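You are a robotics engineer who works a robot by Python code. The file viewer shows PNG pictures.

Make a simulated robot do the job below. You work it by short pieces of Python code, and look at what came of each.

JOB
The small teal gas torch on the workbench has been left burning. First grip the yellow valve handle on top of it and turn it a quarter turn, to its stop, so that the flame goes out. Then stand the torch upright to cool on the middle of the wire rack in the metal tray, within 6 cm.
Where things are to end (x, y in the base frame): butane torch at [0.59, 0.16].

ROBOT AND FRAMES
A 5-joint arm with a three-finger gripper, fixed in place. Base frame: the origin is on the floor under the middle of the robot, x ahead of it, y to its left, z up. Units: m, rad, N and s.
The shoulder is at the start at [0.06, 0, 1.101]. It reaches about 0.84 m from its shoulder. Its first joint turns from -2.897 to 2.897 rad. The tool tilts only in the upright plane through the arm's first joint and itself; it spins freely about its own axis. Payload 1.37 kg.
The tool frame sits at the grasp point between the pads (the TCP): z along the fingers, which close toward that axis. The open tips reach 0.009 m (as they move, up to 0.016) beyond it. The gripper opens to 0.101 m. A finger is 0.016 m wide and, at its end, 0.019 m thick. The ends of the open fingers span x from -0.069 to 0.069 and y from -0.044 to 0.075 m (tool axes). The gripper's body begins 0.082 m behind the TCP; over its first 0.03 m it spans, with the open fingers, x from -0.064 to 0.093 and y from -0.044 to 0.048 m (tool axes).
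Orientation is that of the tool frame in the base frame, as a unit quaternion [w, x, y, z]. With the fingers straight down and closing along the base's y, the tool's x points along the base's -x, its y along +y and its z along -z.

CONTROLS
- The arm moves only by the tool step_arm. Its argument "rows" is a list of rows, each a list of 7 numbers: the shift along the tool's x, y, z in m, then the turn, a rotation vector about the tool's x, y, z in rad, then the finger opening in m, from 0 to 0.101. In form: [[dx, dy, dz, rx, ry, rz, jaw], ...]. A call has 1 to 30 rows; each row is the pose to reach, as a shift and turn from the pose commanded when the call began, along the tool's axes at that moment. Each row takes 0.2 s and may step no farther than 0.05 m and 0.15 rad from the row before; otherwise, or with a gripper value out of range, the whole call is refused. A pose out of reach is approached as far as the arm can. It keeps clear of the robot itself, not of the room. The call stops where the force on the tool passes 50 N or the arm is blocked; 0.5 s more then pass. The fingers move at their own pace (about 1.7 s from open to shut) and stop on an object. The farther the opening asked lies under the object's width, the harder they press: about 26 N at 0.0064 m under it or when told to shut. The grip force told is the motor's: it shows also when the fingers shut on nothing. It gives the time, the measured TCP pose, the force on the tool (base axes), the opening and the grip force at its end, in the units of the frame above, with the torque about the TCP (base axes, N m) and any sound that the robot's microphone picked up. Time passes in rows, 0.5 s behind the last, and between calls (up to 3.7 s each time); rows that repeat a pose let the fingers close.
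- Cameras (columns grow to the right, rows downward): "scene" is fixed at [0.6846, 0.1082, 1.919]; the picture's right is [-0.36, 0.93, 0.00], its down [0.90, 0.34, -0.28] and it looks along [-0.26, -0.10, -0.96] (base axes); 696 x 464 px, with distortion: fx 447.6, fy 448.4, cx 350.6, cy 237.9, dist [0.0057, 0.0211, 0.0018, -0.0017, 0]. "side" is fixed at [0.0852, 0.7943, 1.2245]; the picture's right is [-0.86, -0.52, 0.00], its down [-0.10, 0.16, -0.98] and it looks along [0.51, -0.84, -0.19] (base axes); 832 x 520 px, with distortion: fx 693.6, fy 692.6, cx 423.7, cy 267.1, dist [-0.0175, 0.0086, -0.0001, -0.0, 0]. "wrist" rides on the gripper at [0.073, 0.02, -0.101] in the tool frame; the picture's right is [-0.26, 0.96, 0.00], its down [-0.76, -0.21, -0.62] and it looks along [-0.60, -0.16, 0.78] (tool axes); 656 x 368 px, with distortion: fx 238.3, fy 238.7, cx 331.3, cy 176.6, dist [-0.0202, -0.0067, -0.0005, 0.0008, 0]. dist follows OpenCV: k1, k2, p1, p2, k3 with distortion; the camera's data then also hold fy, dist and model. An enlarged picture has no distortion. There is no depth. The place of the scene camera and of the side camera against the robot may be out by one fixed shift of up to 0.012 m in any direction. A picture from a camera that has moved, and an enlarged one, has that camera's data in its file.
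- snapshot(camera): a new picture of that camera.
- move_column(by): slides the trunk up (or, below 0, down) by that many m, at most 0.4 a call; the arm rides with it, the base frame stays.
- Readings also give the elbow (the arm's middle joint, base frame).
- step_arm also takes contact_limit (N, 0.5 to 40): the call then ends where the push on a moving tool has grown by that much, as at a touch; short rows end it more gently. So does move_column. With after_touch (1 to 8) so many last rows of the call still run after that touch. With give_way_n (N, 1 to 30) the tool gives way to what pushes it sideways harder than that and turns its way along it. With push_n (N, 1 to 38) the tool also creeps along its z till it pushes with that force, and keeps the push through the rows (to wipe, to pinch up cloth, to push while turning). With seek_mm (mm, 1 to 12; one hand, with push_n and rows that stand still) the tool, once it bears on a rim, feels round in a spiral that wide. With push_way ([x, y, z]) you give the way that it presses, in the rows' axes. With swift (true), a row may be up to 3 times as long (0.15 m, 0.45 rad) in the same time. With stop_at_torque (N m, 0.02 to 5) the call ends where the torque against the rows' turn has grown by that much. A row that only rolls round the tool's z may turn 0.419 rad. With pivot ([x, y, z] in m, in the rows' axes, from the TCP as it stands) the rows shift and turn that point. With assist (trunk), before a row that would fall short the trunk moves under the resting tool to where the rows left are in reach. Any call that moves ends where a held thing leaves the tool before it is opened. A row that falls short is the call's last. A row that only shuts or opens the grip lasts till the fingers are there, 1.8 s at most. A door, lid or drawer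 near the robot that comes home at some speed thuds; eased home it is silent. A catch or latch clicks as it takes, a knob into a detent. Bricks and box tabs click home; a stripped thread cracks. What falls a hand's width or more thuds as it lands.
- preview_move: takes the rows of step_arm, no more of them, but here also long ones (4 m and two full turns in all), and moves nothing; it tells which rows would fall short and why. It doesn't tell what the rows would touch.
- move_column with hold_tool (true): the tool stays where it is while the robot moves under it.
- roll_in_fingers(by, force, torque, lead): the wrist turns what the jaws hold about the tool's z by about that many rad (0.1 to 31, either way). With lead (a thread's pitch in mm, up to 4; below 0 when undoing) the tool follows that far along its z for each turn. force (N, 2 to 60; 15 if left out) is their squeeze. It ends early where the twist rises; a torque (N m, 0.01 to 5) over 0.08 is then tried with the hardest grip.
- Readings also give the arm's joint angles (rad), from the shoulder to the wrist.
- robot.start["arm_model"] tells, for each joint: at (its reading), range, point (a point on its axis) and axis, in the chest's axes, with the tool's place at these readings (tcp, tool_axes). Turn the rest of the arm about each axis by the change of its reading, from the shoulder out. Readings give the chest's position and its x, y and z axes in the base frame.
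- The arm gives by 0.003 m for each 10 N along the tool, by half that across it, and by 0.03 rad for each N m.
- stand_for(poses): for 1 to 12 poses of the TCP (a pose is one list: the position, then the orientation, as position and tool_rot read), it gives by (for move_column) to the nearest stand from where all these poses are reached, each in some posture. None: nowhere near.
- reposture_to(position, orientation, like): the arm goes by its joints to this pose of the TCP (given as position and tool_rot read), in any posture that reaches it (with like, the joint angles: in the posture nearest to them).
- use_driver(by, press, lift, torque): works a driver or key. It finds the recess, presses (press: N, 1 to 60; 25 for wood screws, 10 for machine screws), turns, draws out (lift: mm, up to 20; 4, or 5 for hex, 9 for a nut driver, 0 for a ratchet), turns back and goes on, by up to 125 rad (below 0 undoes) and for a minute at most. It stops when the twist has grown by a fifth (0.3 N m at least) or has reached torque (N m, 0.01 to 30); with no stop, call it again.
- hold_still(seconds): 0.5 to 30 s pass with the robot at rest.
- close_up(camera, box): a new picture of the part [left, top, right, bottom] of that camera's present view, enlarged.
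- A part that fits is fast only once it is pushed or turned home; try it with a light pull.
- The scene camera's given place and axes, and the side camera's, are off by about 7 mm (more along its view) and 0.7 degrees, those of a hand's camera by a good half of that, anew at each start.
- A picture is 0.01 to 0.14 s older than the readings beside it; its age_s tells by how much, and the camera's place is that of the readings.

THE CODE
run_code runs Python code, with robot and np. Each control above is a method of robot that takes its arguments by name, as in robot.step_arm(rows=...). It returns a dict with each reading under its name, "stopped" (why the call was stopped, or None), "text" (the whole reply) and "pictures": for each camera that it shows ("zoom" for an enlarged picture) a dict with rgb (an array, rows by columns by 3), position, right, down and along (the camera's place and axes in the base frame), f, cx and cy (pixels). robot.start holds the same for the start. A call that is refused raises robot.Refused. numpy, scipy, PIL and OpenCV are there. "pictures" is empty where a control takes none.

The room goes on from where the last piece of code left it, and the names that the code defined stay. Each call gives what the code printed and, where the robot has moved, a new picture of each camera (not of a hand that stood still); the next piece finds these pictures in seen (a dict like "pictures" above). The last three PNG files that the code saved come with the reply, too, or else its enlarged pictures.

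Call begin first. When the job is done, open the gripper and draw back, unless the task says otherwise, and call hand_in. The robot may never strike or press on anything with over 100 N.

Request:
begin()

```text
The code runs in /workdir/runs/start0.
time: 0.0
position: [0.2546, -0.2527, 1.2644]
tool_rot: [-0.001, 0.0, 1.0, 0.001]
ft_force: [0.0, -0.5, -0.1]
wrist_torque: [-0.02, 0.01, -0.01]
grip_width: 0.0985
grip_force: 0.1
joint angles: [0.911, 0.082, 0.0, 1.377, 0.0, 1.682, -0.911]
elbow: [0.0992, -0.0474, 1.4339]
trunk travel left (down, up): [-0.5, 0.09]
chest position: [-0.0009, 0.0, 1.1011]
chest axes: [[1.0, 0.0, 0.0007], [0.0, 1.0, -0.0002], [-0.0007, 0.0002, 1.0]]
at 0 s; pictures: scene, wrist, side
```

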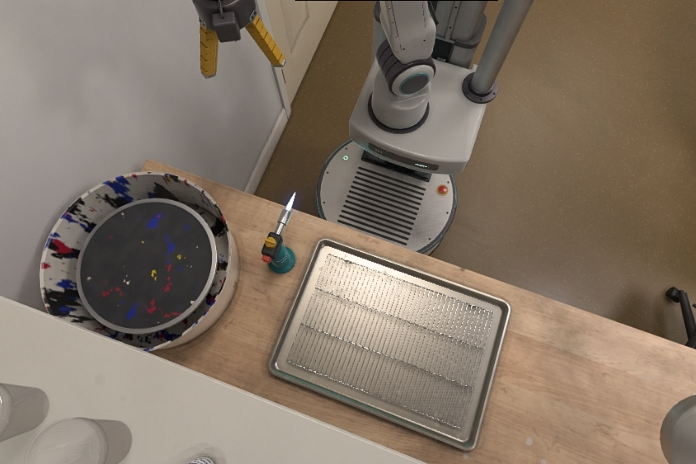

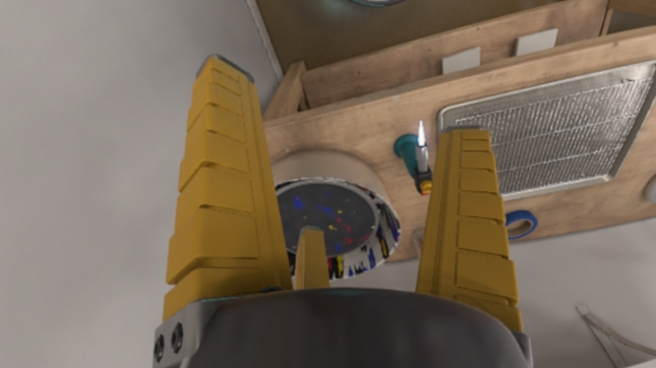

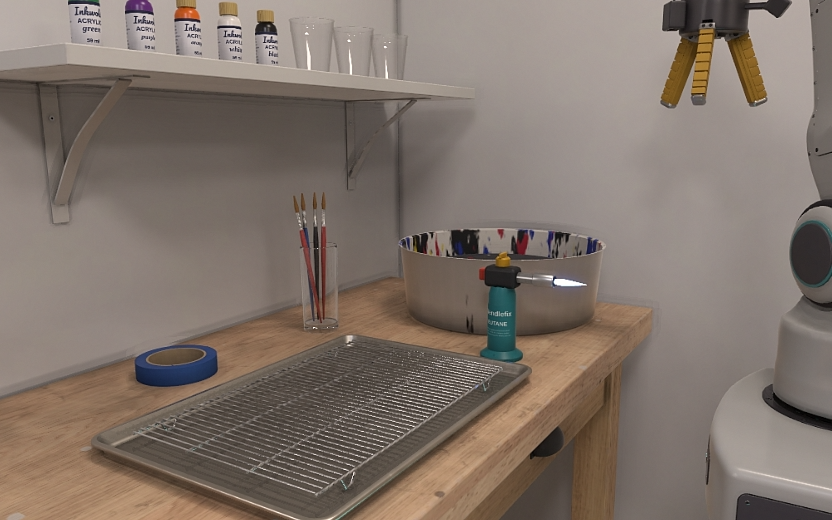

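```python
print(robot.start.keys())
for k,v in robot.start.items():
    if k not in('pictures','text'): print(k,v)
for k,v in robot.start['pictures'].items():
    print(k,{a:b for a,b in v.items() if a!='rgb'})
from PIL import Image
r1=robot.close_up(camera='scene',box=[235,180,330,285])
r2=robot.close_up(camera='side',box=[460,235,600,375])
r3=robot.close_up(camera='wrist',box=[380,110,470,210])
for i,r in enumerate([r1,r2,r3]):
    z=r['pictures']['zoom']; print({a:b for a,b in z.items() if a!='rgb'}, z['rgb'].shape)
    Image.fromarray(z['rgb']).save(f'z{i}.png')
```

```text
dict_keys(['stopped', 'text', 'time', 'position', 'tool_rot', 'ft_force', 'wrist_torque', 'grip_width', 'grip_force', 'joint angles', 'elbow', 'trunk travel left (down, up)', 'chest position', 'chest axes', 'pictures', 'arm_model'])
stopped None
time 0.0
position [0.2546, -0.2527, 1.2644]
tool_rot [-0.001, 0.0, 1.0, 0.001]
ft_force [0.0, -0.5, -0.1]
wrist_torque [-0.02, 0.01, -0.01]
grip_width 0.0985
grip_force 0.1
joint angles [0.911, 0.082, 0.0, 1.377, 0.0, 1.682, -0.911]
elbow [0.0992, -0.0474, 1.4339]
trunk travel left (down, up) [-0.5, 0.09]
chest position [-0.0009, 0.0, 1.1011]
chest axes [[1.0, 0.0, 0.0007], [0.0, 1.0, -0.0002], [-0.0007, 0.0002, 1.0]]
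arm_model {'at': [0.91159, 0.08186, 0.0, 1.37706, 0.0, 1.68267, -0.91141], 'range': [[-2.86234, 2.86234], [-1.46608, 2.05949], [0.0, 0.0], [0.03491, 2.56563], [0.0, 0.0], [-2.00713, 2.00713], [-3.00197, 3.00197]], 'point': [[0.0607, -0.0002, -0.1563], [0.0608, -0.0002, 0.0], [0.0659, -0.0067, 0.101], [0.0993, -0.0496, 0.3338], [0.1482, -0.1127, 0.3779], [0.2572, -0.2533, 0.3978], [0.2571, -0.2533, 0.3278]], 'axis': [[-0.0007, 0.0002, -1.0], [0.7904, 0.6125, -0.0004], [0.0, 0.0, 0.0], [0.7904, 0.6125, -0.0004], [0.0, 0.0, 0.0], [0.7904, 0.6125, -0.0004], [-0.0007, 0.0002, -1.0]], 'slides': [False, False, False, False, False, False, False], 'tcp': [0.257, -0.2533, 0.1629], 'tool_axes': [[-1.0, 0.0, 0.0007], [0.0, 1.0, 0.0002], [-0.0007, 0.0002, -1.0]]}
scene {'position': array([0.6846, 0.1082, 1.919 ]), 'right': array([-0.3569,  0.9341,  0.    ]), 'down': array([ 0.8964,  0.3424, -0.2815]), 'along': array([-0.263 , -0.1005, -0.9595]), 'f': 447.6, 'cx': 350.6, 'cy': 237.9, 'fy': 448.4, 'dist': array([ 0.0057,  0.0211,  0.0018, -0.0017,  0.    ]), 'model': 'radial', 'age_s': 0.115}
wrist {'position': array([ 0.1816, -0.2342,  1.3656]), 'right': array([ 2.652e-01,  9.642e-01, -1.000e-04]), 'down': array([ 0.7549, -0.2076,  0.6222]), 'along': array([ 0.5999, -0.165 , -0.7829]), 'f': 238.3, 'cx': 331.3, 'cy': 176.6, 'fy': 238.7, 'dist': array([-0.0202, -0.0067, -0.0005,  0.0008,  0.    ]), 'model': 'radial', 'age_s': 0.096}
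side {'position': array([0.0852, 0.7943, 1.2245]), 'right': array([-0.8566, -0.5159,  0.    ]), 'down': array([-0.0963,  0.16  , -0.9824]), 'along': array([ 0.5069, -0.8416, -0.1867]), 'f': 693.6, 'cx': 423.7, 'cy': 267.1, 'fy': 692.6, 'dist': array([-0.0175,  0.0086, -0.0001, -0.    ,  0.    ]), 'model': 'radial', 'age_s': 0.103}
{'position': array([0.6846, 0.1082, 1.919 ]), 'right': array([-0.3569,  0.9341,  0.    ]), 'down': array([ 0.8964,  0.3424, -0.2815]), 'along': array([-0.263 , -0.1005, -0.9595]), 'f': 1964.0, 'cx': 646.3, 'cy': 253.6, 'age_s': 0.115} (460, 696, 3)
{'position': array([0.0852, 0.7943, 1.2245]), 'right': array([-0.8566, -0.5159,  0.    ]), 'down': array([-0.0963,  0.16  , -0.9824]), 'along': array([ 0.5069, -0.8416, -0.1867]), 'f': 2561.0, 'cx': 22.9, 'cy': 118.7, 'age_s': 0.103} (518, 832, 3)
{'position': array([ 0.1816, -0.2342,  1.3656]), 'right': array([ 2.652e-01,  9.642e-01, -1.000e-04]), 'down': array([ 0.7549, -0.2076,  0.6222]), 'along': array([ 0.5999, -0.165 , -0.7829]), 'f': 883.6, 'cx': -21.6, 'cy': 248.2, 'age_s': 0.096} (373, 656, 3)
at 0 s; pictures: z0.png, z1.png, z2.png
```

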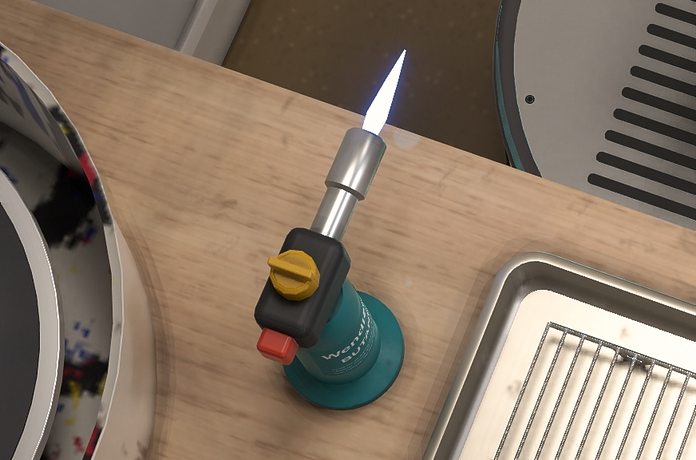

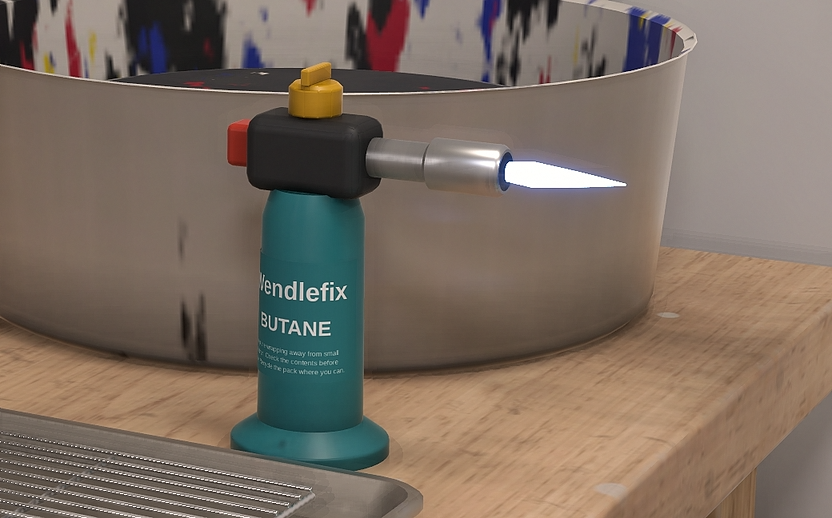

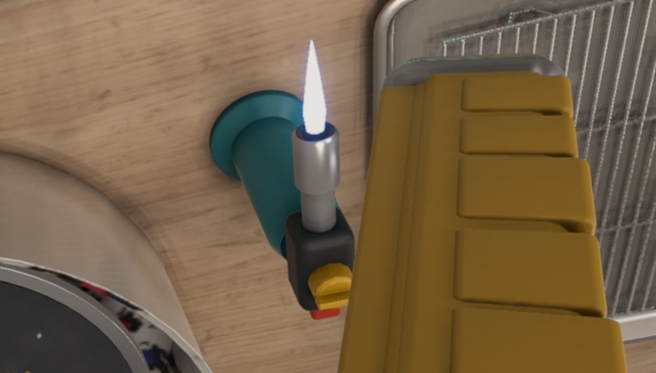

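```python
import cv2
from scipy.spatial.transform import Rotation as R
def ray(p,u,v):
    if 'dist' in p:
        K=np.array([[p['f'],0,p['cx']],[0,p.get('fy',p['f']),p['cy']],[0,0,1]])
        x,y=cv2.undistortPoints(np.array([[[u,v]]],float),K,np.array(p['dist'],float))[0,0]
    else:
        x=(u-p['cx'])/p['f'];y=(v-p['cy'])/p['f']
    d=np.array(p['along'])+x*np.array(p['right'])+y*np.array(p['down'])
    return np.array(p['position'],float),d/np.linalg.norm(d)
def tri(*rs):
    A=np.zeros((3,3));b=np.zeros(3)
    for o,d in rs:
        M=np.eye(3)-np.outer(d,d);A+=M;b+=M@o
    P=np.linalg.solve(A,b)
    return P.round(4),[round(float(np.linalg.norm(np.cross(P-o,d))),4) for o,d in rs]
def onz(r,z):
    o,d=r; return (o+d*(z-o[2])/d[2]).round(4)
def proj(p,P):
    q=np.array(P)-p['position']; x=q@p['right']/(q@p['along']); y=q@p['down']/(q@p['along'])
    if 'dist' in p:
        k1,k2,p1,p2,k3=p['dist']; r2=x*x+y*y; s=1+k1*r2+k2*r2*r2
        x,y=x*s+2*p1*x*y+p2*(r2+2*x*x), y*s+p1*(r2+2*y*y)+2*p2*x*y
    return np.array([p['cx']+p['f']*x,p['cy']+p.get('fy',p['f'])*y])
Z0,Z1,Z2=[r['pictures']['zoom'] for r in (r1,r2,r3)]
print('ridge top',tri(ray(Z0,289,266),ray(Z1,316,66),ray(Z2,335,301)))
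print('ridge top 2',tri(ray(Z0,289,266),ray(Z1,316,66)))
print('flame tip',tri(ray(Z0,405,50),ray(Z1,627,184),ray(Z2,311,40)))
print('nozzle',tri(ray(Z0,370,136),ray(Z1,507,171),ray(Z2,315,131)))
print('red',tri(ray(Z0,277,343),ray(Z1,238,122)))
print('base',tri(ray(Z0,344,350),ray(Z1,310,445),ray(Z2,262,138)))
S=robot.start['pictures']
print('tray corner',tri(ray(S['scene'],322,241),ray(S['side'],530,370)))
for a,b in [((329,254),(503,368)),((494,309),(318,497)),((288,361),(350,345)),((461,430),(132,432))]:
    print('rack',tri(ray(S['scene'],*a),ray(S['side'],*b)))
```

```text
ridge top (array([ 0.5085, -0.1393,  1.0475]), [0.0044, 0.0051, 0.0057])
ridge top 2 (array([ 0.5094, -0.1346,  1.0527]), [0.0019, 0.0019])
flame tip (array([ 0.3798, -0.1386,  1.0159]), [0.0036, 0.0027, 0.0029])
nozzle (array([ 0.4273, -0.1378,  1.0153]), [0.0042, 0.0032, 0.0036])
red (array([ 0.5414, -0.1313,  1.0274]), [0.0011, 0.0011])
base (array([ 0.5092, -0.1369,  0.891 ]), [0.0051, 0.0031, 0.0035])
tray corner (array([ 0.4339, -0.0603,  0.9055]), [0.0044, 0.0044])
rack (array([ 0.4602, -0.0317,  0.9126]), [0.003, 0.003])
rack (array([0.4504, 0.363 , 0.9134]), [0.0022, 0.0022])
rack (array([ 0.7146, -0.0267,  0.9065]), [0.0018, 0.0018])
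rack (array([0.7123, 0.3629, 0.9132]), [0.0025, 0.0025])
at 0 s; pictures: none, as the robot has not moved
```

```python
# shelf front edge: line seen in two cameras
def plane(p,a,b):
    o,d1=ray(p,*a);_,d2=ray(p,*b);n=np.cross(d1,d2);return o,n/np.linalg.norm(n)
o,n=plane(S['scene'],(0,297),(430,464))
for uv in [(70,44),(474,89)]:
    oo,d=ray(S['side'],*uv);print('shelf',oo+d*((o-oo)@n)/(d@n))
# tub
for uv in [(238,262),(228,225),(225,300)]:
    print('tub',onz(ray(S['scene'],*uv),1.03))
def q2R(q): return R.from_quat([q[1],q[2],q[3],q[0]])
RD=R.from_matrix(np.array([[-1,0,0],[0,1,0],[0,0,-1]],float))
def down(yaw): return R.from_euler('z',yaw)*RD
st={'p':np.array(robot.start['position']),'R':q2R(robot.start['tool_rot']),'jaw':0.101}
def show(r):
    Rm=q2R(r['tool_rot']); e=(Rm*RD.inv()).as_euler('zyx',degrees=True)
    print('t',r['time'],'p',r['position'],'ypr',e.round(1),'F',r['ft_force'],'T',r['wrist_torque'],'w',r['grip_width'],'gf',r['grip_force'],'stop',r['stopped'],'J',r['joint angles'])
    for l in r['text'].split('\n'):
        if 'sound' in l.lower() or 'short' in l.lower() or 'heard' in l.lower(): print('  >>',l)
def upd(r):
    st['p']=np.array(r['position']);st['R']=q2R(r['tool_rot']);st['last']=r
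def mkrows(P,Rt,jaw,step=0.03,astep=0.12,hold=0,n=None):
    dp=st['R'].inv().apply(np.array(P)-st['p']);rv=(st['R'].inv()*Rt).as_rotvec()
    if n is None: n=max(1,int(np.ceil(max(np.linalg.norm(dp)/step,np.linalg.norm(rv)/astep))))
    rows=[[*(dp*i/n),*(rv*i/n),jaw] for i in range(1,n+1)]
    rows+= [rows[-1]]*hold
    return [[float(x) for x in r] for r in rows]
def go(P=None,Rt=None,jaw=None,step=0.03,astep=0.12,hold=0,n=None,**kw):
    if P is None:P=st['p']
    if Rt is None:Rt=st['R']
    if jaw is None: jaw=st['jaw']
    st['jaw']=jaw
    r=robot.step_arm(rows=mkrows(P,Rt,jaw,step,astep,hold,n),**kw);upd(r);show(r);return r
print(robot.preview_move(rows=mkrows([0.509,-0.137,1.2],down(0),0.1))['text'])
print(robot.stand_for(poses=[[0.509,-0.137,1.2,0,0,1,0],[0.509,-0.137,1.0,0,0,1,0],[0.59,0.16,1.15,0,0,1,0],[0.59,0.16,1.0,0,0,1,0]])['text'])
```

```text
shelf [0.75031126 0.36621624 1.31391558]
shelf [ 0.7642811  -0.53674147  1.3202611 ]
tub [ 0.5702 -0.1807  1.03  ]
tub [ 0.5058 -0.2336  1.03  ]
tub [ 0.6495 -0.172   1.03  ]
every row is in reach
by: None
at 0 s; pictures: scene, wrist, side
```

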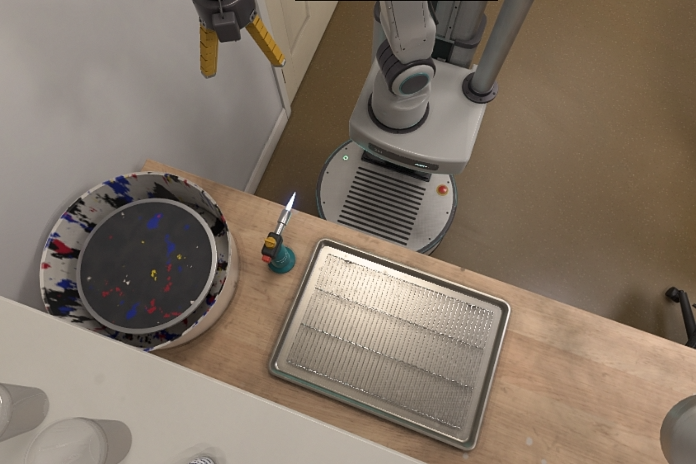

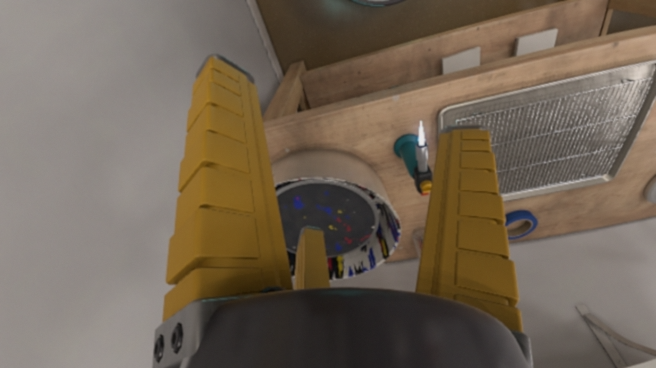

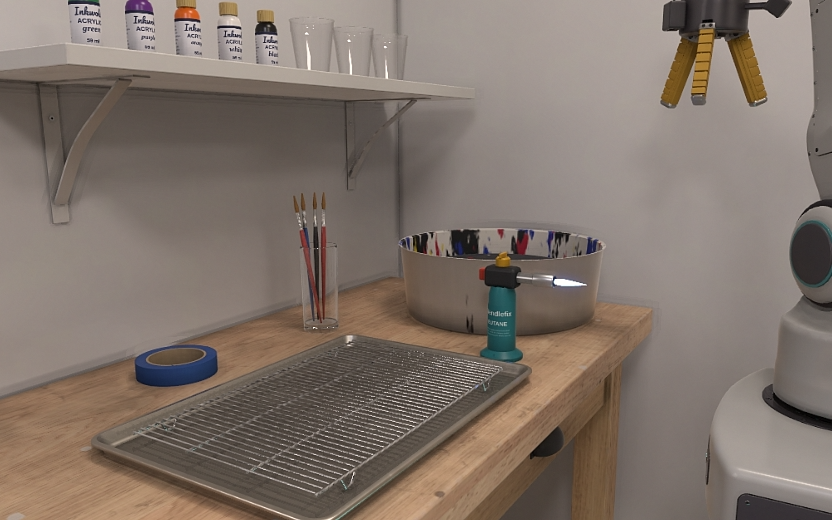

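```python
for P in [[0.509,-0.137,1.2],[0.509,-0.137,1.1],[0.509,-0.137,1.0],[0.59,0.16,1.15],[0.59,0.16,1.1],[0.59,0.16,1.05],[0.59,0.16,1.0]]:
    print(P, robot.stand_for(poses=[P+[0,0,1,0]])['text'], '|', robot.preview_move(rows=mkrows(P,down(0),0.1,n=1))['text'])
am=robot.start['arm_model'];pts=np.array(am['point'])
print(np.linalg.norm(pts[3]-pts[1]),np.linalg.norm(pts[5]-pts[3]),np.linalg.norm(pts[5]-am['tcp']))
```

```text
[0.509, -0.137, 1.2] by: None | every row is in reach
[0.509, -0.137, 1.1] by: 0.0 | every row is in reach
[0.509, -0.137, 1.0] by: 0.0 | every row is in reach
[0.59, 0.16, 1.15] by: None | would fall short: row 1 (row 1: the arm is stretched; short by 0.027 m and 0.0 rad; the last pose is in reach with the trunk moved by 0.05 m; with assist the robot looks for a place from which the rows are in reach)
[0.59, 0.16, 1.1] by: None | every row is in reach
[0.59, 0.16, 1.05] by: None | every row is in reach
[0.59, 0.16, 1.0] by: 0.0 | every row is in reach
0.3396248665807614 0.26555997439373275 0.23490008514259844
at 0 s; pictures: scene, wrist, side
```

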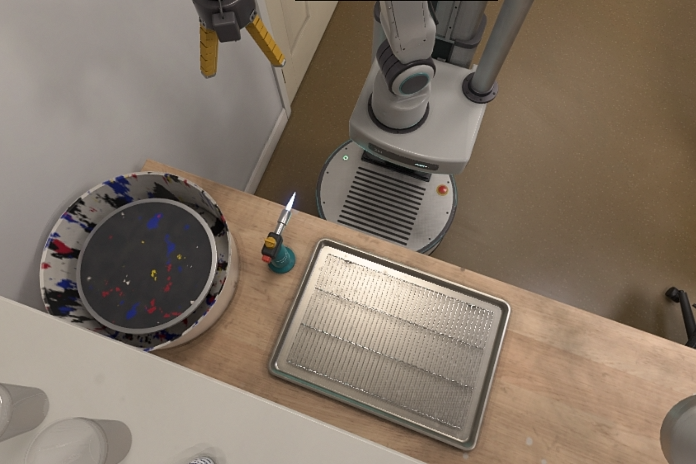

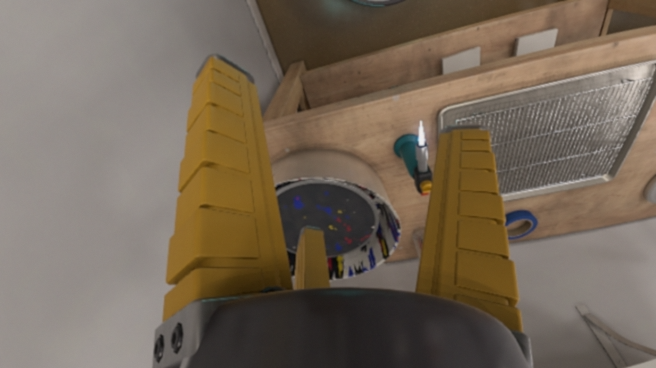

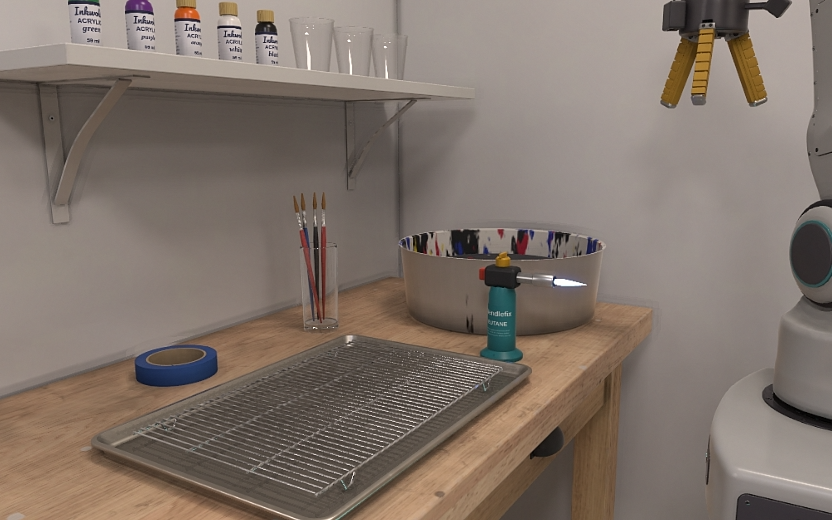

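```python
r=robot.move_column(by=0.06);upd(r);show(r);print(r['text'])
r=go([0.49,-0.137,1.22],down(0),0.101)
r=go([0.509,-0.137,1.15],down(0),0.101,step=0.02)
print(r['text'])
```

```text
t 1.3 p [0.2554, -0.2522, 1.3236] ypr [0.  0.  0.1] F [0.5, 0.5, 0.3] T [-0.01, -0.03, 0.03] w 0.0985 gf 0.0 stop None J [0.911, 0.08, 0.0, 1.379, 0.0, 1.681, -0.911]
time: 1.3
position: [0.2554, -0.2522, 1.3236]
tool_rot: [0.0, 0.0, 1.0, 0.001]
ft_force: [0.5, 0.5, 0.3]
wrist_torque: [-0.01, -0.03, 0.03]
grip_width: 0.0985
grip_force: 0.0
joint angles: [0.911, 0.08, 0.0, 1.379, 0.0, 1.681, -0.911]
elbow: [0.095, -0.0475, 1.4953]
trunk travel left (down, up): [-0.56, 0.03]
chest position: [0.0008, -0.0017, 1.1606]
chest axes: [[1.0, 0.0, 0.0007], [0.0, 1.0, -0.0002], [-0.0007, 0.0002, 1.0]]
t 4.4 p [0.4908, -0.1389, 1.2208] ypr [-0.   0.1  0.1] F [0.2, 0.1, -0.9] T [0.01, -0.01, -0.02] w 0.0985 gf 0.1 stop None J [0.312, 0.478, 0.0, 1.185, 0.0, 1.478, -0.312]
t 5.7 p [0.5091, -0.1354, 1.1488] ypr [-0.   0.1  0.1] F [-0.3, 0.1, -0.7] T [-0.02, 0.0, 0.0] w 0.0985 gf 0.0 stop None J [0.295, 0.553, 0.0, 1.326, 0.0, 1.262, -0.295]
time: 5.7
position: [0.5091, -0.1354, 1.1488]
tool_rot: [-0.001, 0.0, 1.0, 0.001]
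ft_force: [-0.3, 0.1, -0.7]
wrist_torque: [-0.02, 0.0, 0.0]
grip_width: 0.0985
grip_force: 0.0
joint angles: [0.295, 0.553, 0.0, 1.326, 0.0, 1.262, -0.295]
elbow: [0.2557, -0.0604, 1.4293]
joints allow a turn about the tool's z of: [3.316, -2.618]
trunk travel left (down, up): [-0.56, 0.03]
chest position: [0.001, 0.0, 1.1615]
chest axes: [[1.0, 0.0, -0.0001], [0.0, 1.0, -0.0004], [0.0001, 0.0004, 1.0]]
at 6 s; pictures: scene, wrist, side
```

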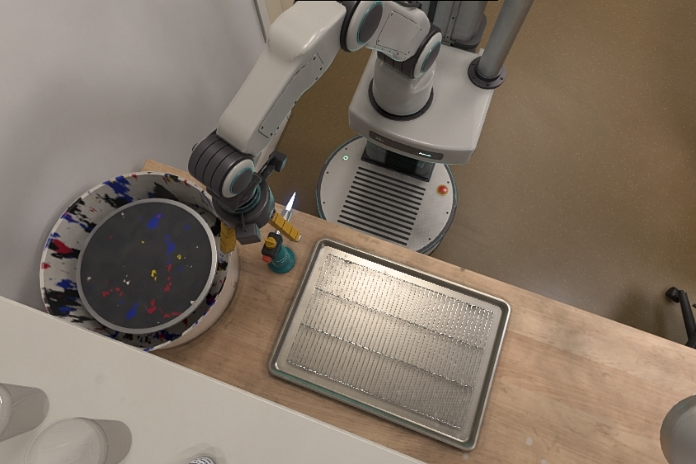

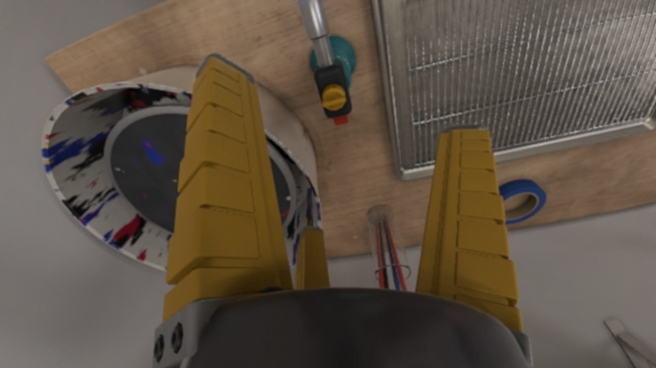

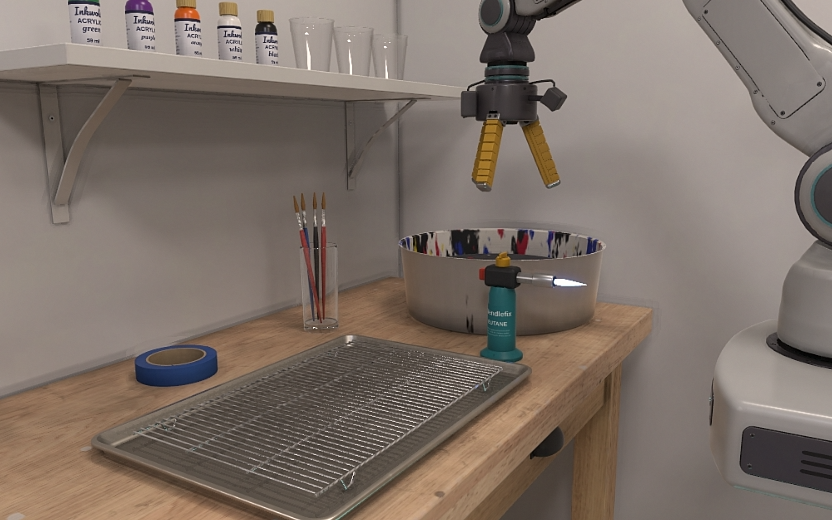

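```python
def zoom(cam,box,name=None):
    z=robot.close_up(camera=cam,box=[int(b) for b in box])['pictures']['zoom']
    if name: Image.fromarray(z['rgb']).save(name)
    return z
Wa=zoom('wrist',[285,55,385,130],'a.png')
r=go([0.509,-0.137,1.11],down(0),0.03,step=0.01,hold=5)
Wb=zoom('wrist',[260,70,400,190],'b.png')
Sb=zoom('side',[440,160,600,310],'c.png')
```

```text
t 7.5 p [0.5088, -0.1367, 1.1112] ypr [ 0.  0. -0.] F [0.4, -0.8, -0.1] T [-0.01, 0.0, 0.01] w 0.0293 gf 3.2 stop None J [0.298, 0.581, 0.0, 1.421, 0.0, 1.136, -0.298]
at 8 s; pictures: scene, wrist, side, a.png, b.png, c.png
```

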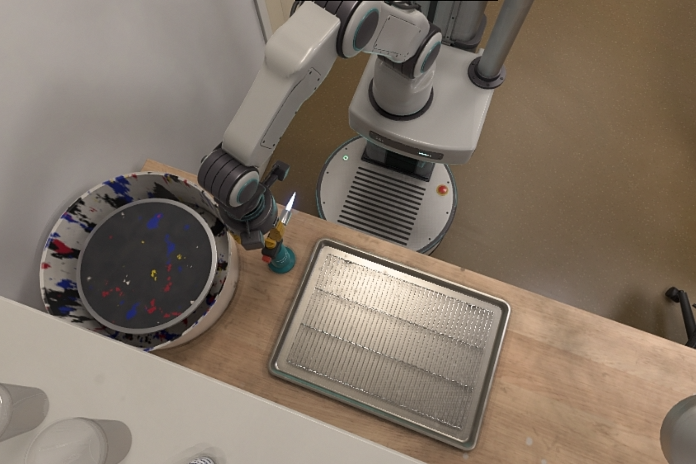

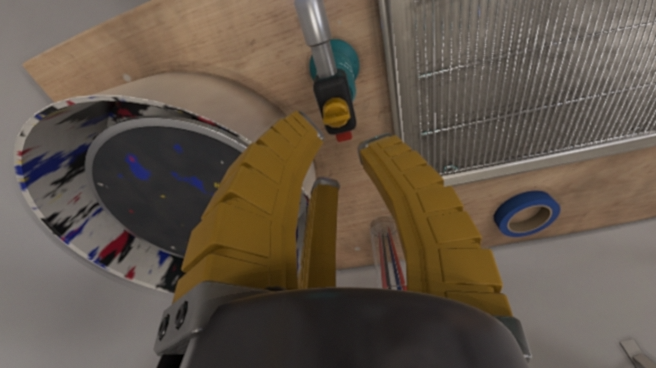

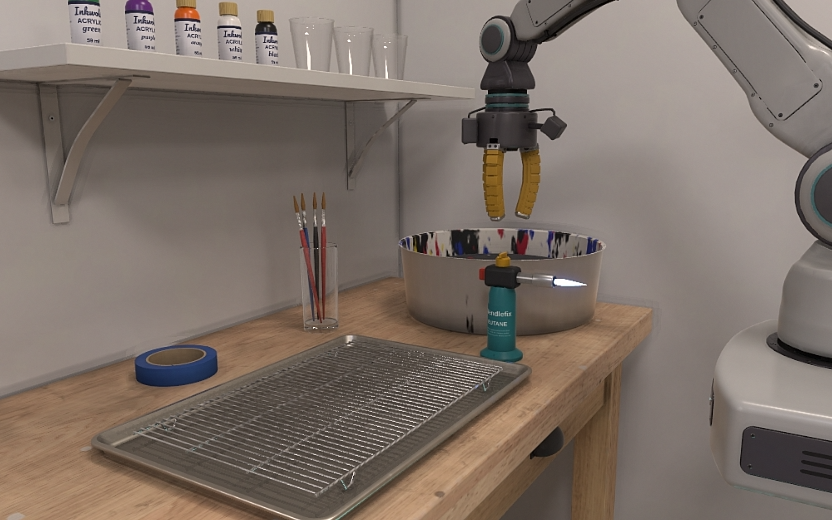

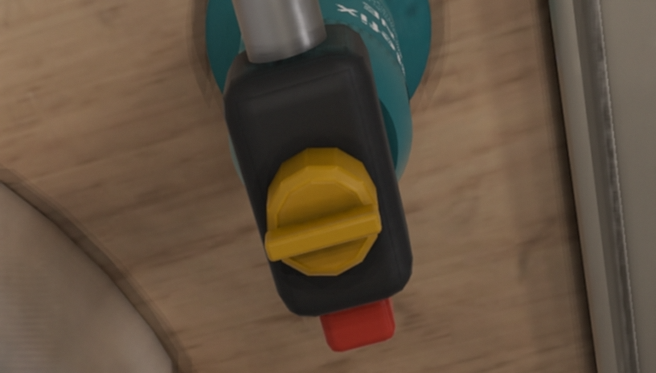

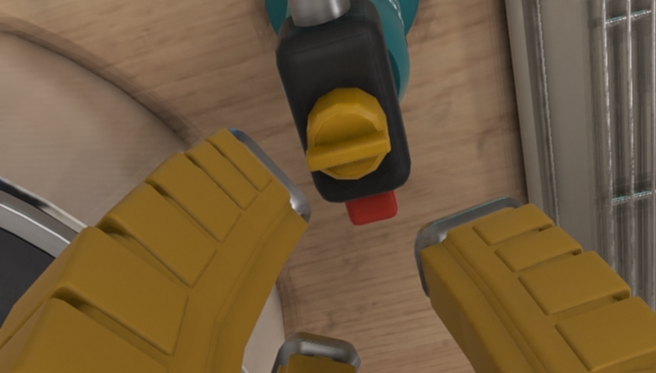

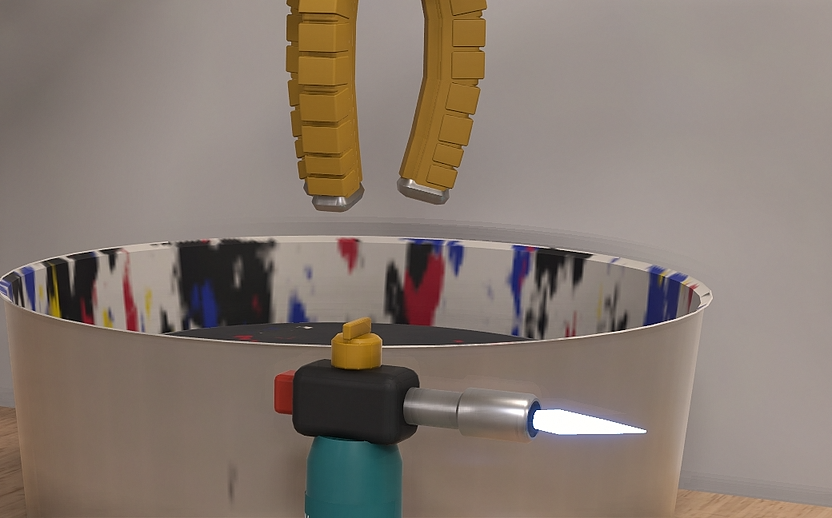

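```python
views={}
def knobview(name,K=(0.509,-0.137,1.043),half=34):
    p=robot.snapshot(camera='wrist')['pictures']['wrist']
    u,v=proj(p,K)
    z=zoom('wrist',[u-half*1.6,v-half*0.9,u+half*1.6,v+half*0.9]);z['tcp']=st['p'].copy();z['R']=st['R']
    views[name]=z;return z
for yaw in [0,90,-90]:
    if yaw==-90: go([0.509,-0.137,1.09],down(0),0.05,step=0.01,astep=0.14)
    go([0.509,-0.137,1.09],down(np.radians(yaw)),0.05,step=0.01,astep=0.14,hold=1)
    z=knobview(yaw);Image.fromarray(z['rgb']).save(f'v{yaw}.png')
```

```text
t 8.6 p [0.5096, -0.1379, 1.0896] ypr [ 0.  0. -0.] F [0.2, 0.0, -0.3] T [0.01, -0.01, -0.02] w 0.0496 gf 2.9 stop None J [0.3, 0.607, 0.0, 1.456, 0.0, 1.077, -0.3]
t 11.4 p [0.5089, -0.1384, 1.0906] ypr [90.2 -0.1 -0.1] F [0.3, 0.5, -0.7] T [0.01, -0.03, -0.01] w 0.0496 gf 3.1 stop None J [0.298, 0.607, 0.0, 1.459, 0.0, 1.073, -1.871]
t 14.2 p [0.51, -0.1368, 1.0893] ypr [-0.3 -0.1 -0. ] F [0.7, 0.1, -0.3] T [0.01, 0.03, -0.02] w 0.0496 gf 2.7 stop None J [0.297, 0.607, 0.0, 1.461, 0.0, 1.072, -0.29]
t 16.9 p [0.5083, -0.1376, 1.0898] ypr [-90.2   0.1   0.1] F [0.6, -0.1, 0.0] T [0.02, 0.03, 0.0] w 0.0496 gf 2.8 stop None J [0.297, 0.604, 0.0, 1.463, 0.0, 1.075, 1.276]
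at 17 s; pictures: scene, wrist, side, v0.png, v90.png, v-90.png
```

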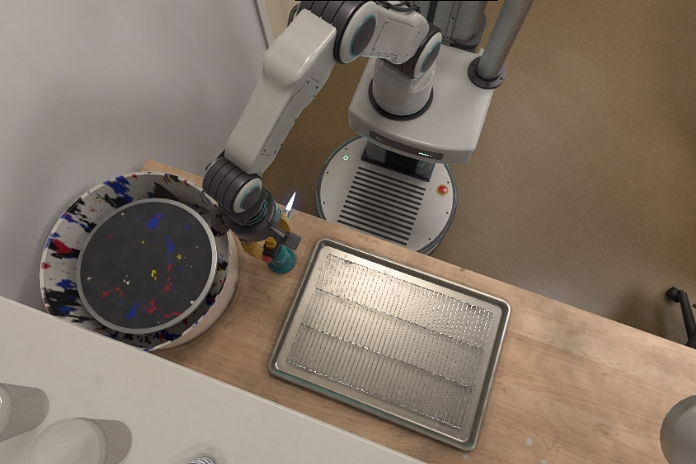

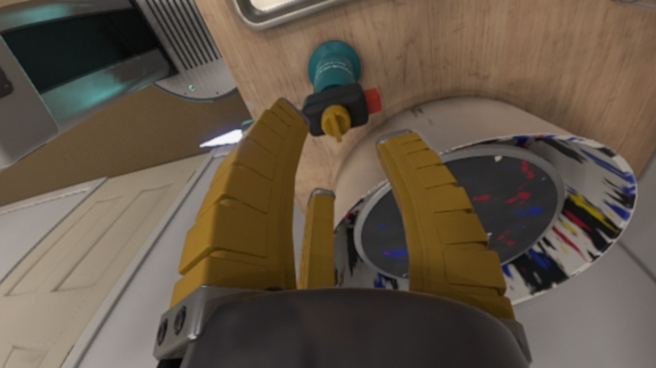

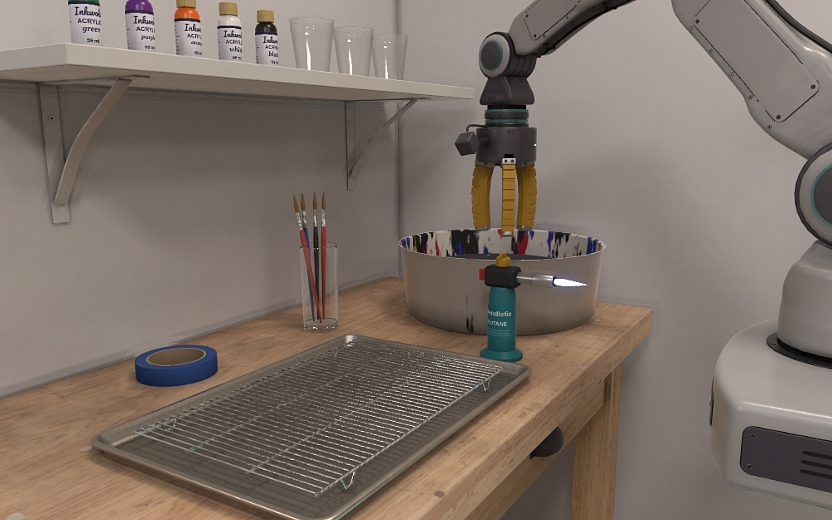

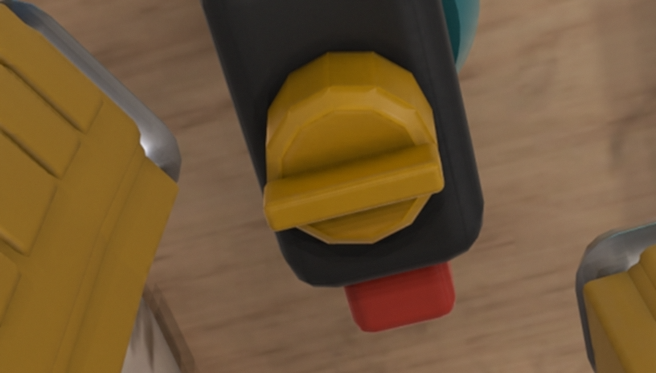

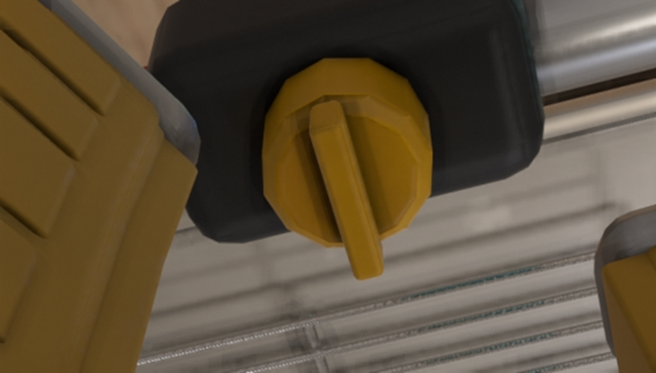

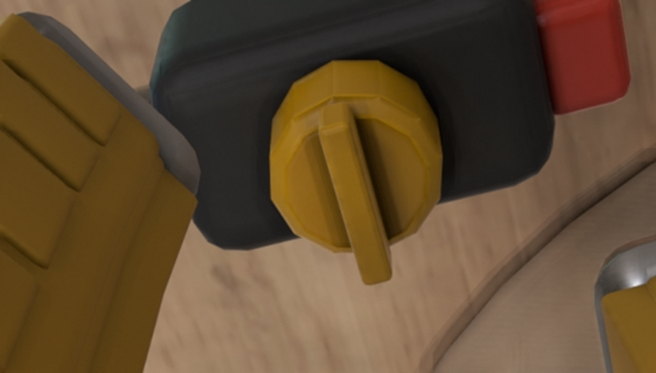

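```python
V=views
print('ridge mid',tri(ray(V[0],357,198),ray(V[90],348,201),ray(V[-90],356,206)))
print('ridge -y end',tri(ray(V[0],272,219),ray(V[90],326,127),ray(V[-90],378,283)))
print('ridge +y end',tri(ray(V[0],441,179),ray(V[90],370,277),ray(V[-90],335,130)))
print('cap top centre',tri(ray(V[0],353,165),ray(V[90],347,171),ray(V[-90],356,175)))
for k,z in V.items(): print(k,z['f'],z['position'],z['tcp'])
# side camera heights along vertical through knob
def zat(p,u,v,xy):
    o,d=ray(p,u,v);t=((np.array(xy)-o[:2])@d[:2])/(d[:2]@d[:2]);return (o+d*t).round(4)
xy=(0.509,-0.137)
for n,uv in dict(ridge=(357,321),captop=(357,339),headtop=(357,364),headbot=(355,437),tips=(380,203)).items(): print(n,zat(Sb,*uv,xy))
for n,uv in dict(ridge=(316,66),captop=(316,86),headtop=(316,114),headbot=(314,190),bodyL=(260,330),bodyR=(364,330),footL=(231,440),footR=(389,447),capL=(289,100),capR=(343,100)).items(): print(n,zat(Z1,*uv,xy))
```

```text
ridge mid (array([ 0.5092, -0.1362,  1.046 ]), [0.002, 0.0023, 0.0029])
ridge -y end (array([ 0.5091, -0.1459,  1.0466]), [0.002, 0.0023, 0.0031])
ridge +y end (array([ 0.5092, -0.1265,  1.0467]), [0.0018, 0.0023, 0.0031])
cap top centre (array([ 0.5092, -0.1362,  1.0382]), [0.0018, 0.0022, 0.003])
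0 1430.7 [ 0.4352 -0.1196  1.1899] [ 0.5096 -0.1379  1.0896]
90 1430.7 [ 0.4882 -0.2121  1.1912] [ 0.5089 -0.1384  1.0906]
-90 1429.1 [ 0.5286 -0.0647  1.1924] [ 0.5083 -0.1376  1.0898]
ridge [ 0.5086 -0.1372  1.0529]
captop [ 0.5084 -0.1373  1.045 ]
headtop [ 0.5082 -0.1374  1.034 ]
headbot [ 0.5084 -0.1373  1.0017]
tips [ 0.5007 -0.1407  1.1041]
ridge [ 0.5086 -0.1372  1.0529]
captop [ 0.5084 -0.1373  1.0448]
headtop [ 0.5082 -0.1374  1.0333]
headbot [ 0.5083 -0.1373  1.0019]
bodyL [ 0.5271 -0.1283  0.9425]
bodyR [ 0.4885 -0.1458  0.9439]
footL [ 0.537  -0.1232  0.8951]
footR [ 0.4779 -0.15    0.8946]
capL [ 0.5181 -0.1327  1.0388]
capR [ 0.4984 -0.1417  1.0393]
at 17 s; pictures: none, as the robot has not moved
```

```python
K=np.array([0.5092,-0.1365])
r=go([*K,1.075],down(np.radians(-60)),0.021,step=0.004,astep=0.1,hold=3)
Sc=zoom('side',[450,210,560,296],'c.png')
Wc=zoom('wrist',[270,90,410,200],'b.png')
```

```text
t 18.8 p [0.5092, -0.1354, 1.0735] ypr [-59.4   0.    0.2] F [0.3, -0.5, 0.3] T [-0.02, 0.02, 0.02] w 0.0198 gf 4.0 stop None J [0.293, 0.625, 0.0, 1.489, 0.0, 1.03, 0.745]
at 19 s; pictures: scene, wrist, side, c.png, b.png
```

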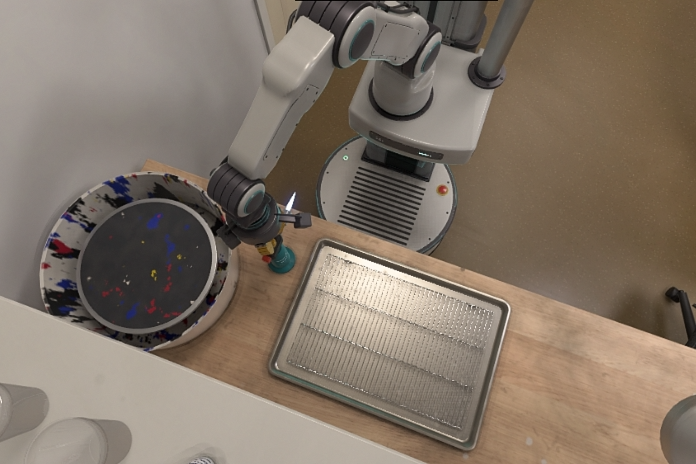

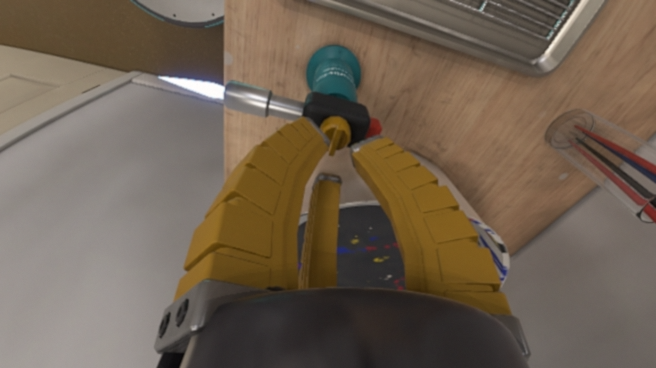

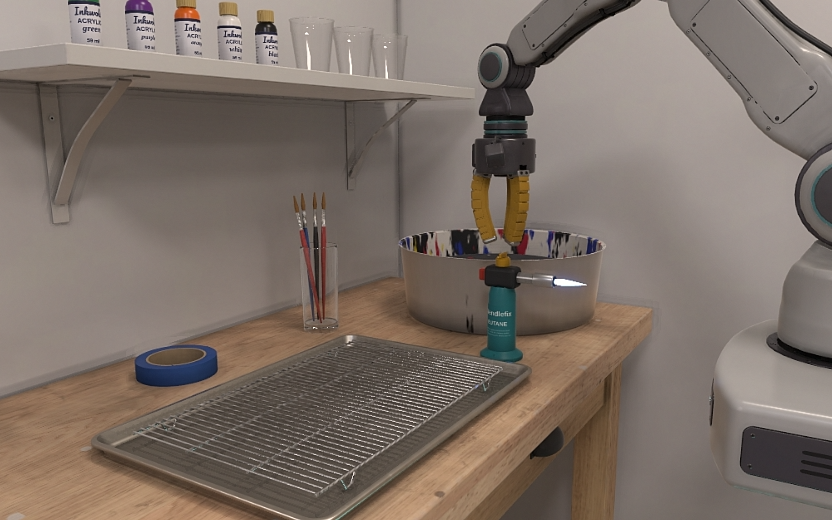

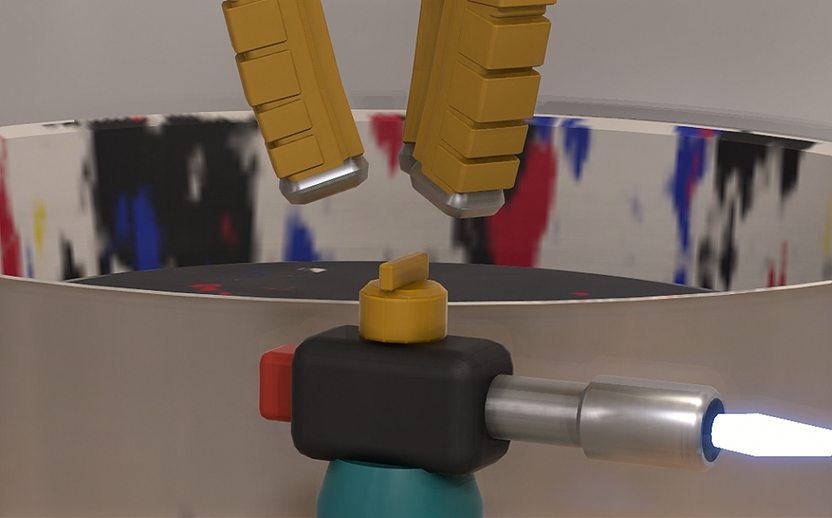

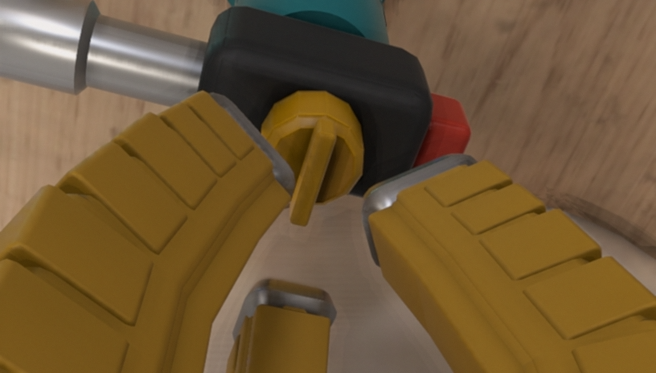

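```python
K=np.array([0.5097,-0.1362])
Y0=np.radians(-60)
r=go([*K,1.072],down(Y0),0.034,n=1,hold=3)
r=go([*K,1.0425],down(Y0),0.034,step=0.004,hold=1,contact_limit=4)
Sc=zoom('side',[450,210,560,296],'c.png')
Wc=zoom('wrist',[270,100,410,210],'b.png')
```

```text
t 19.7 p [0.5107, -0.1369, 1.0739] ypr [-60.1   0.   -0. ] F [-0.1, 0.2, 0.2] T [0.02, -0.01, 0.03] w 0.0337 gf 3.6 stop None J [0.295, 0.627, 0.0, 1.487, 0.0, 1.028, 0.754]
t 21.9 p [0.5089, -0.1364, 1.0412] ypr [-60.1   0.   -0. ] F [-0.8, -0.1, 0.2] T [0.01, -0.01, 0.0] w 0.0337 gf 3.3 stop None J [0.295, 0.667, 0.0, 1.538, 0.0, 0.937, 0.752]
at 22 s; pictures: scene, wrist, side, c.png, b.png
```

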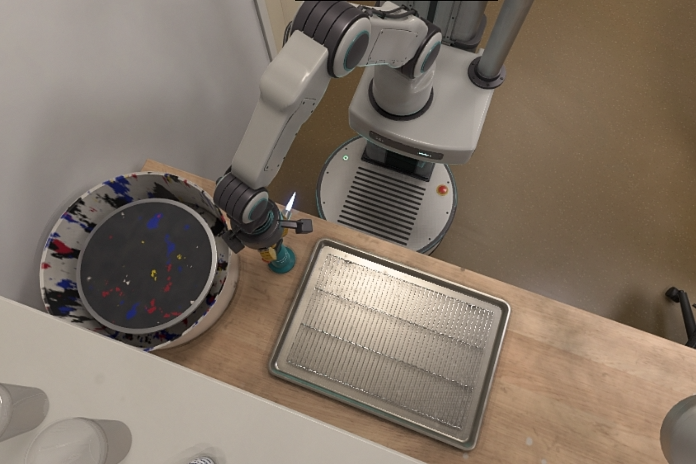

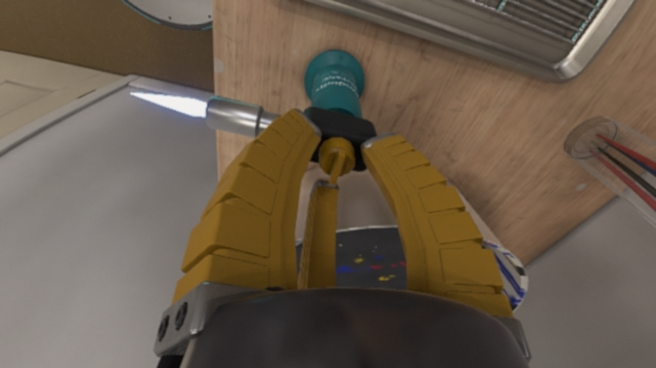

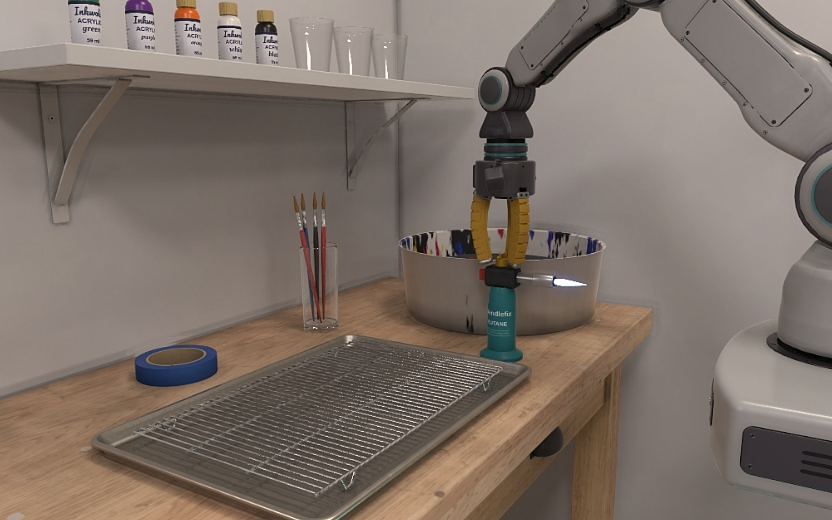

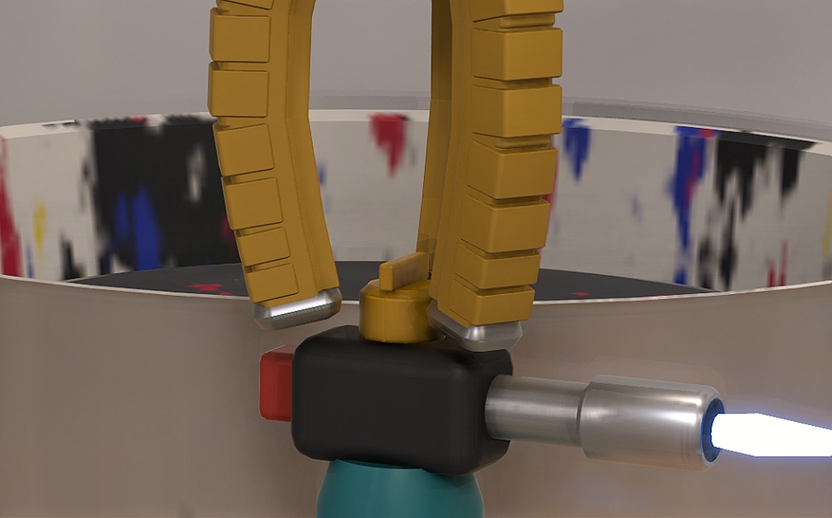

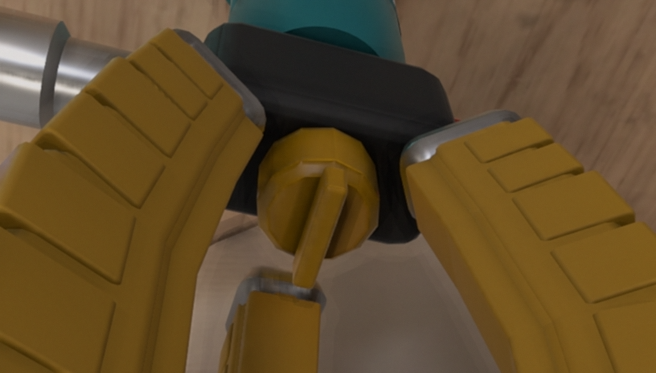

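```python
def rel(d=(0,0,0),yaw=0,jaw=None,n=1,hold=0,**kw):
    # shift in base axes from the commanded pose; yaw about base z
    if jaw is None: jaw=st['jaw']
    st['jaw']=jaw
    dp=st['R'].inv().apply(np.array(d,float))
    rows=[[float(x) for x in [*(dp*i/n),0,0,-yaw*i/n,jaw]] for i in range(1,n+1)]
    rows+=[rows[-1]]*hold
    r=robot.step_arm(rows=rows,**kw);upd(r);show(r);return r
r=rel((0.0009,0.0003,-0.001),jaw=0.026,hold=2)
Sc=zoom('side',[450,210,560,296],'c.png')
Wc=zoom('wrist',[295,125,385,195],'b.png')
Cc=zoom('scene',[235,205,320,280],'a.png')
```

```text
t 22.5 p [0.5095, -0.1373, 1.0421] ypr [-60.1   0.   -0. ] F [-0.6, 1.0, -0.6] T [-0.04, 0.04, 0.05] w 0.0248 gf 3.8 stop None J [0.297, 0.67, 0.0, 1.536, 0.0, 0.935, 0.752]
at 23 s; pictures: scene, wrist, side, c.png, b.png, a.png
```

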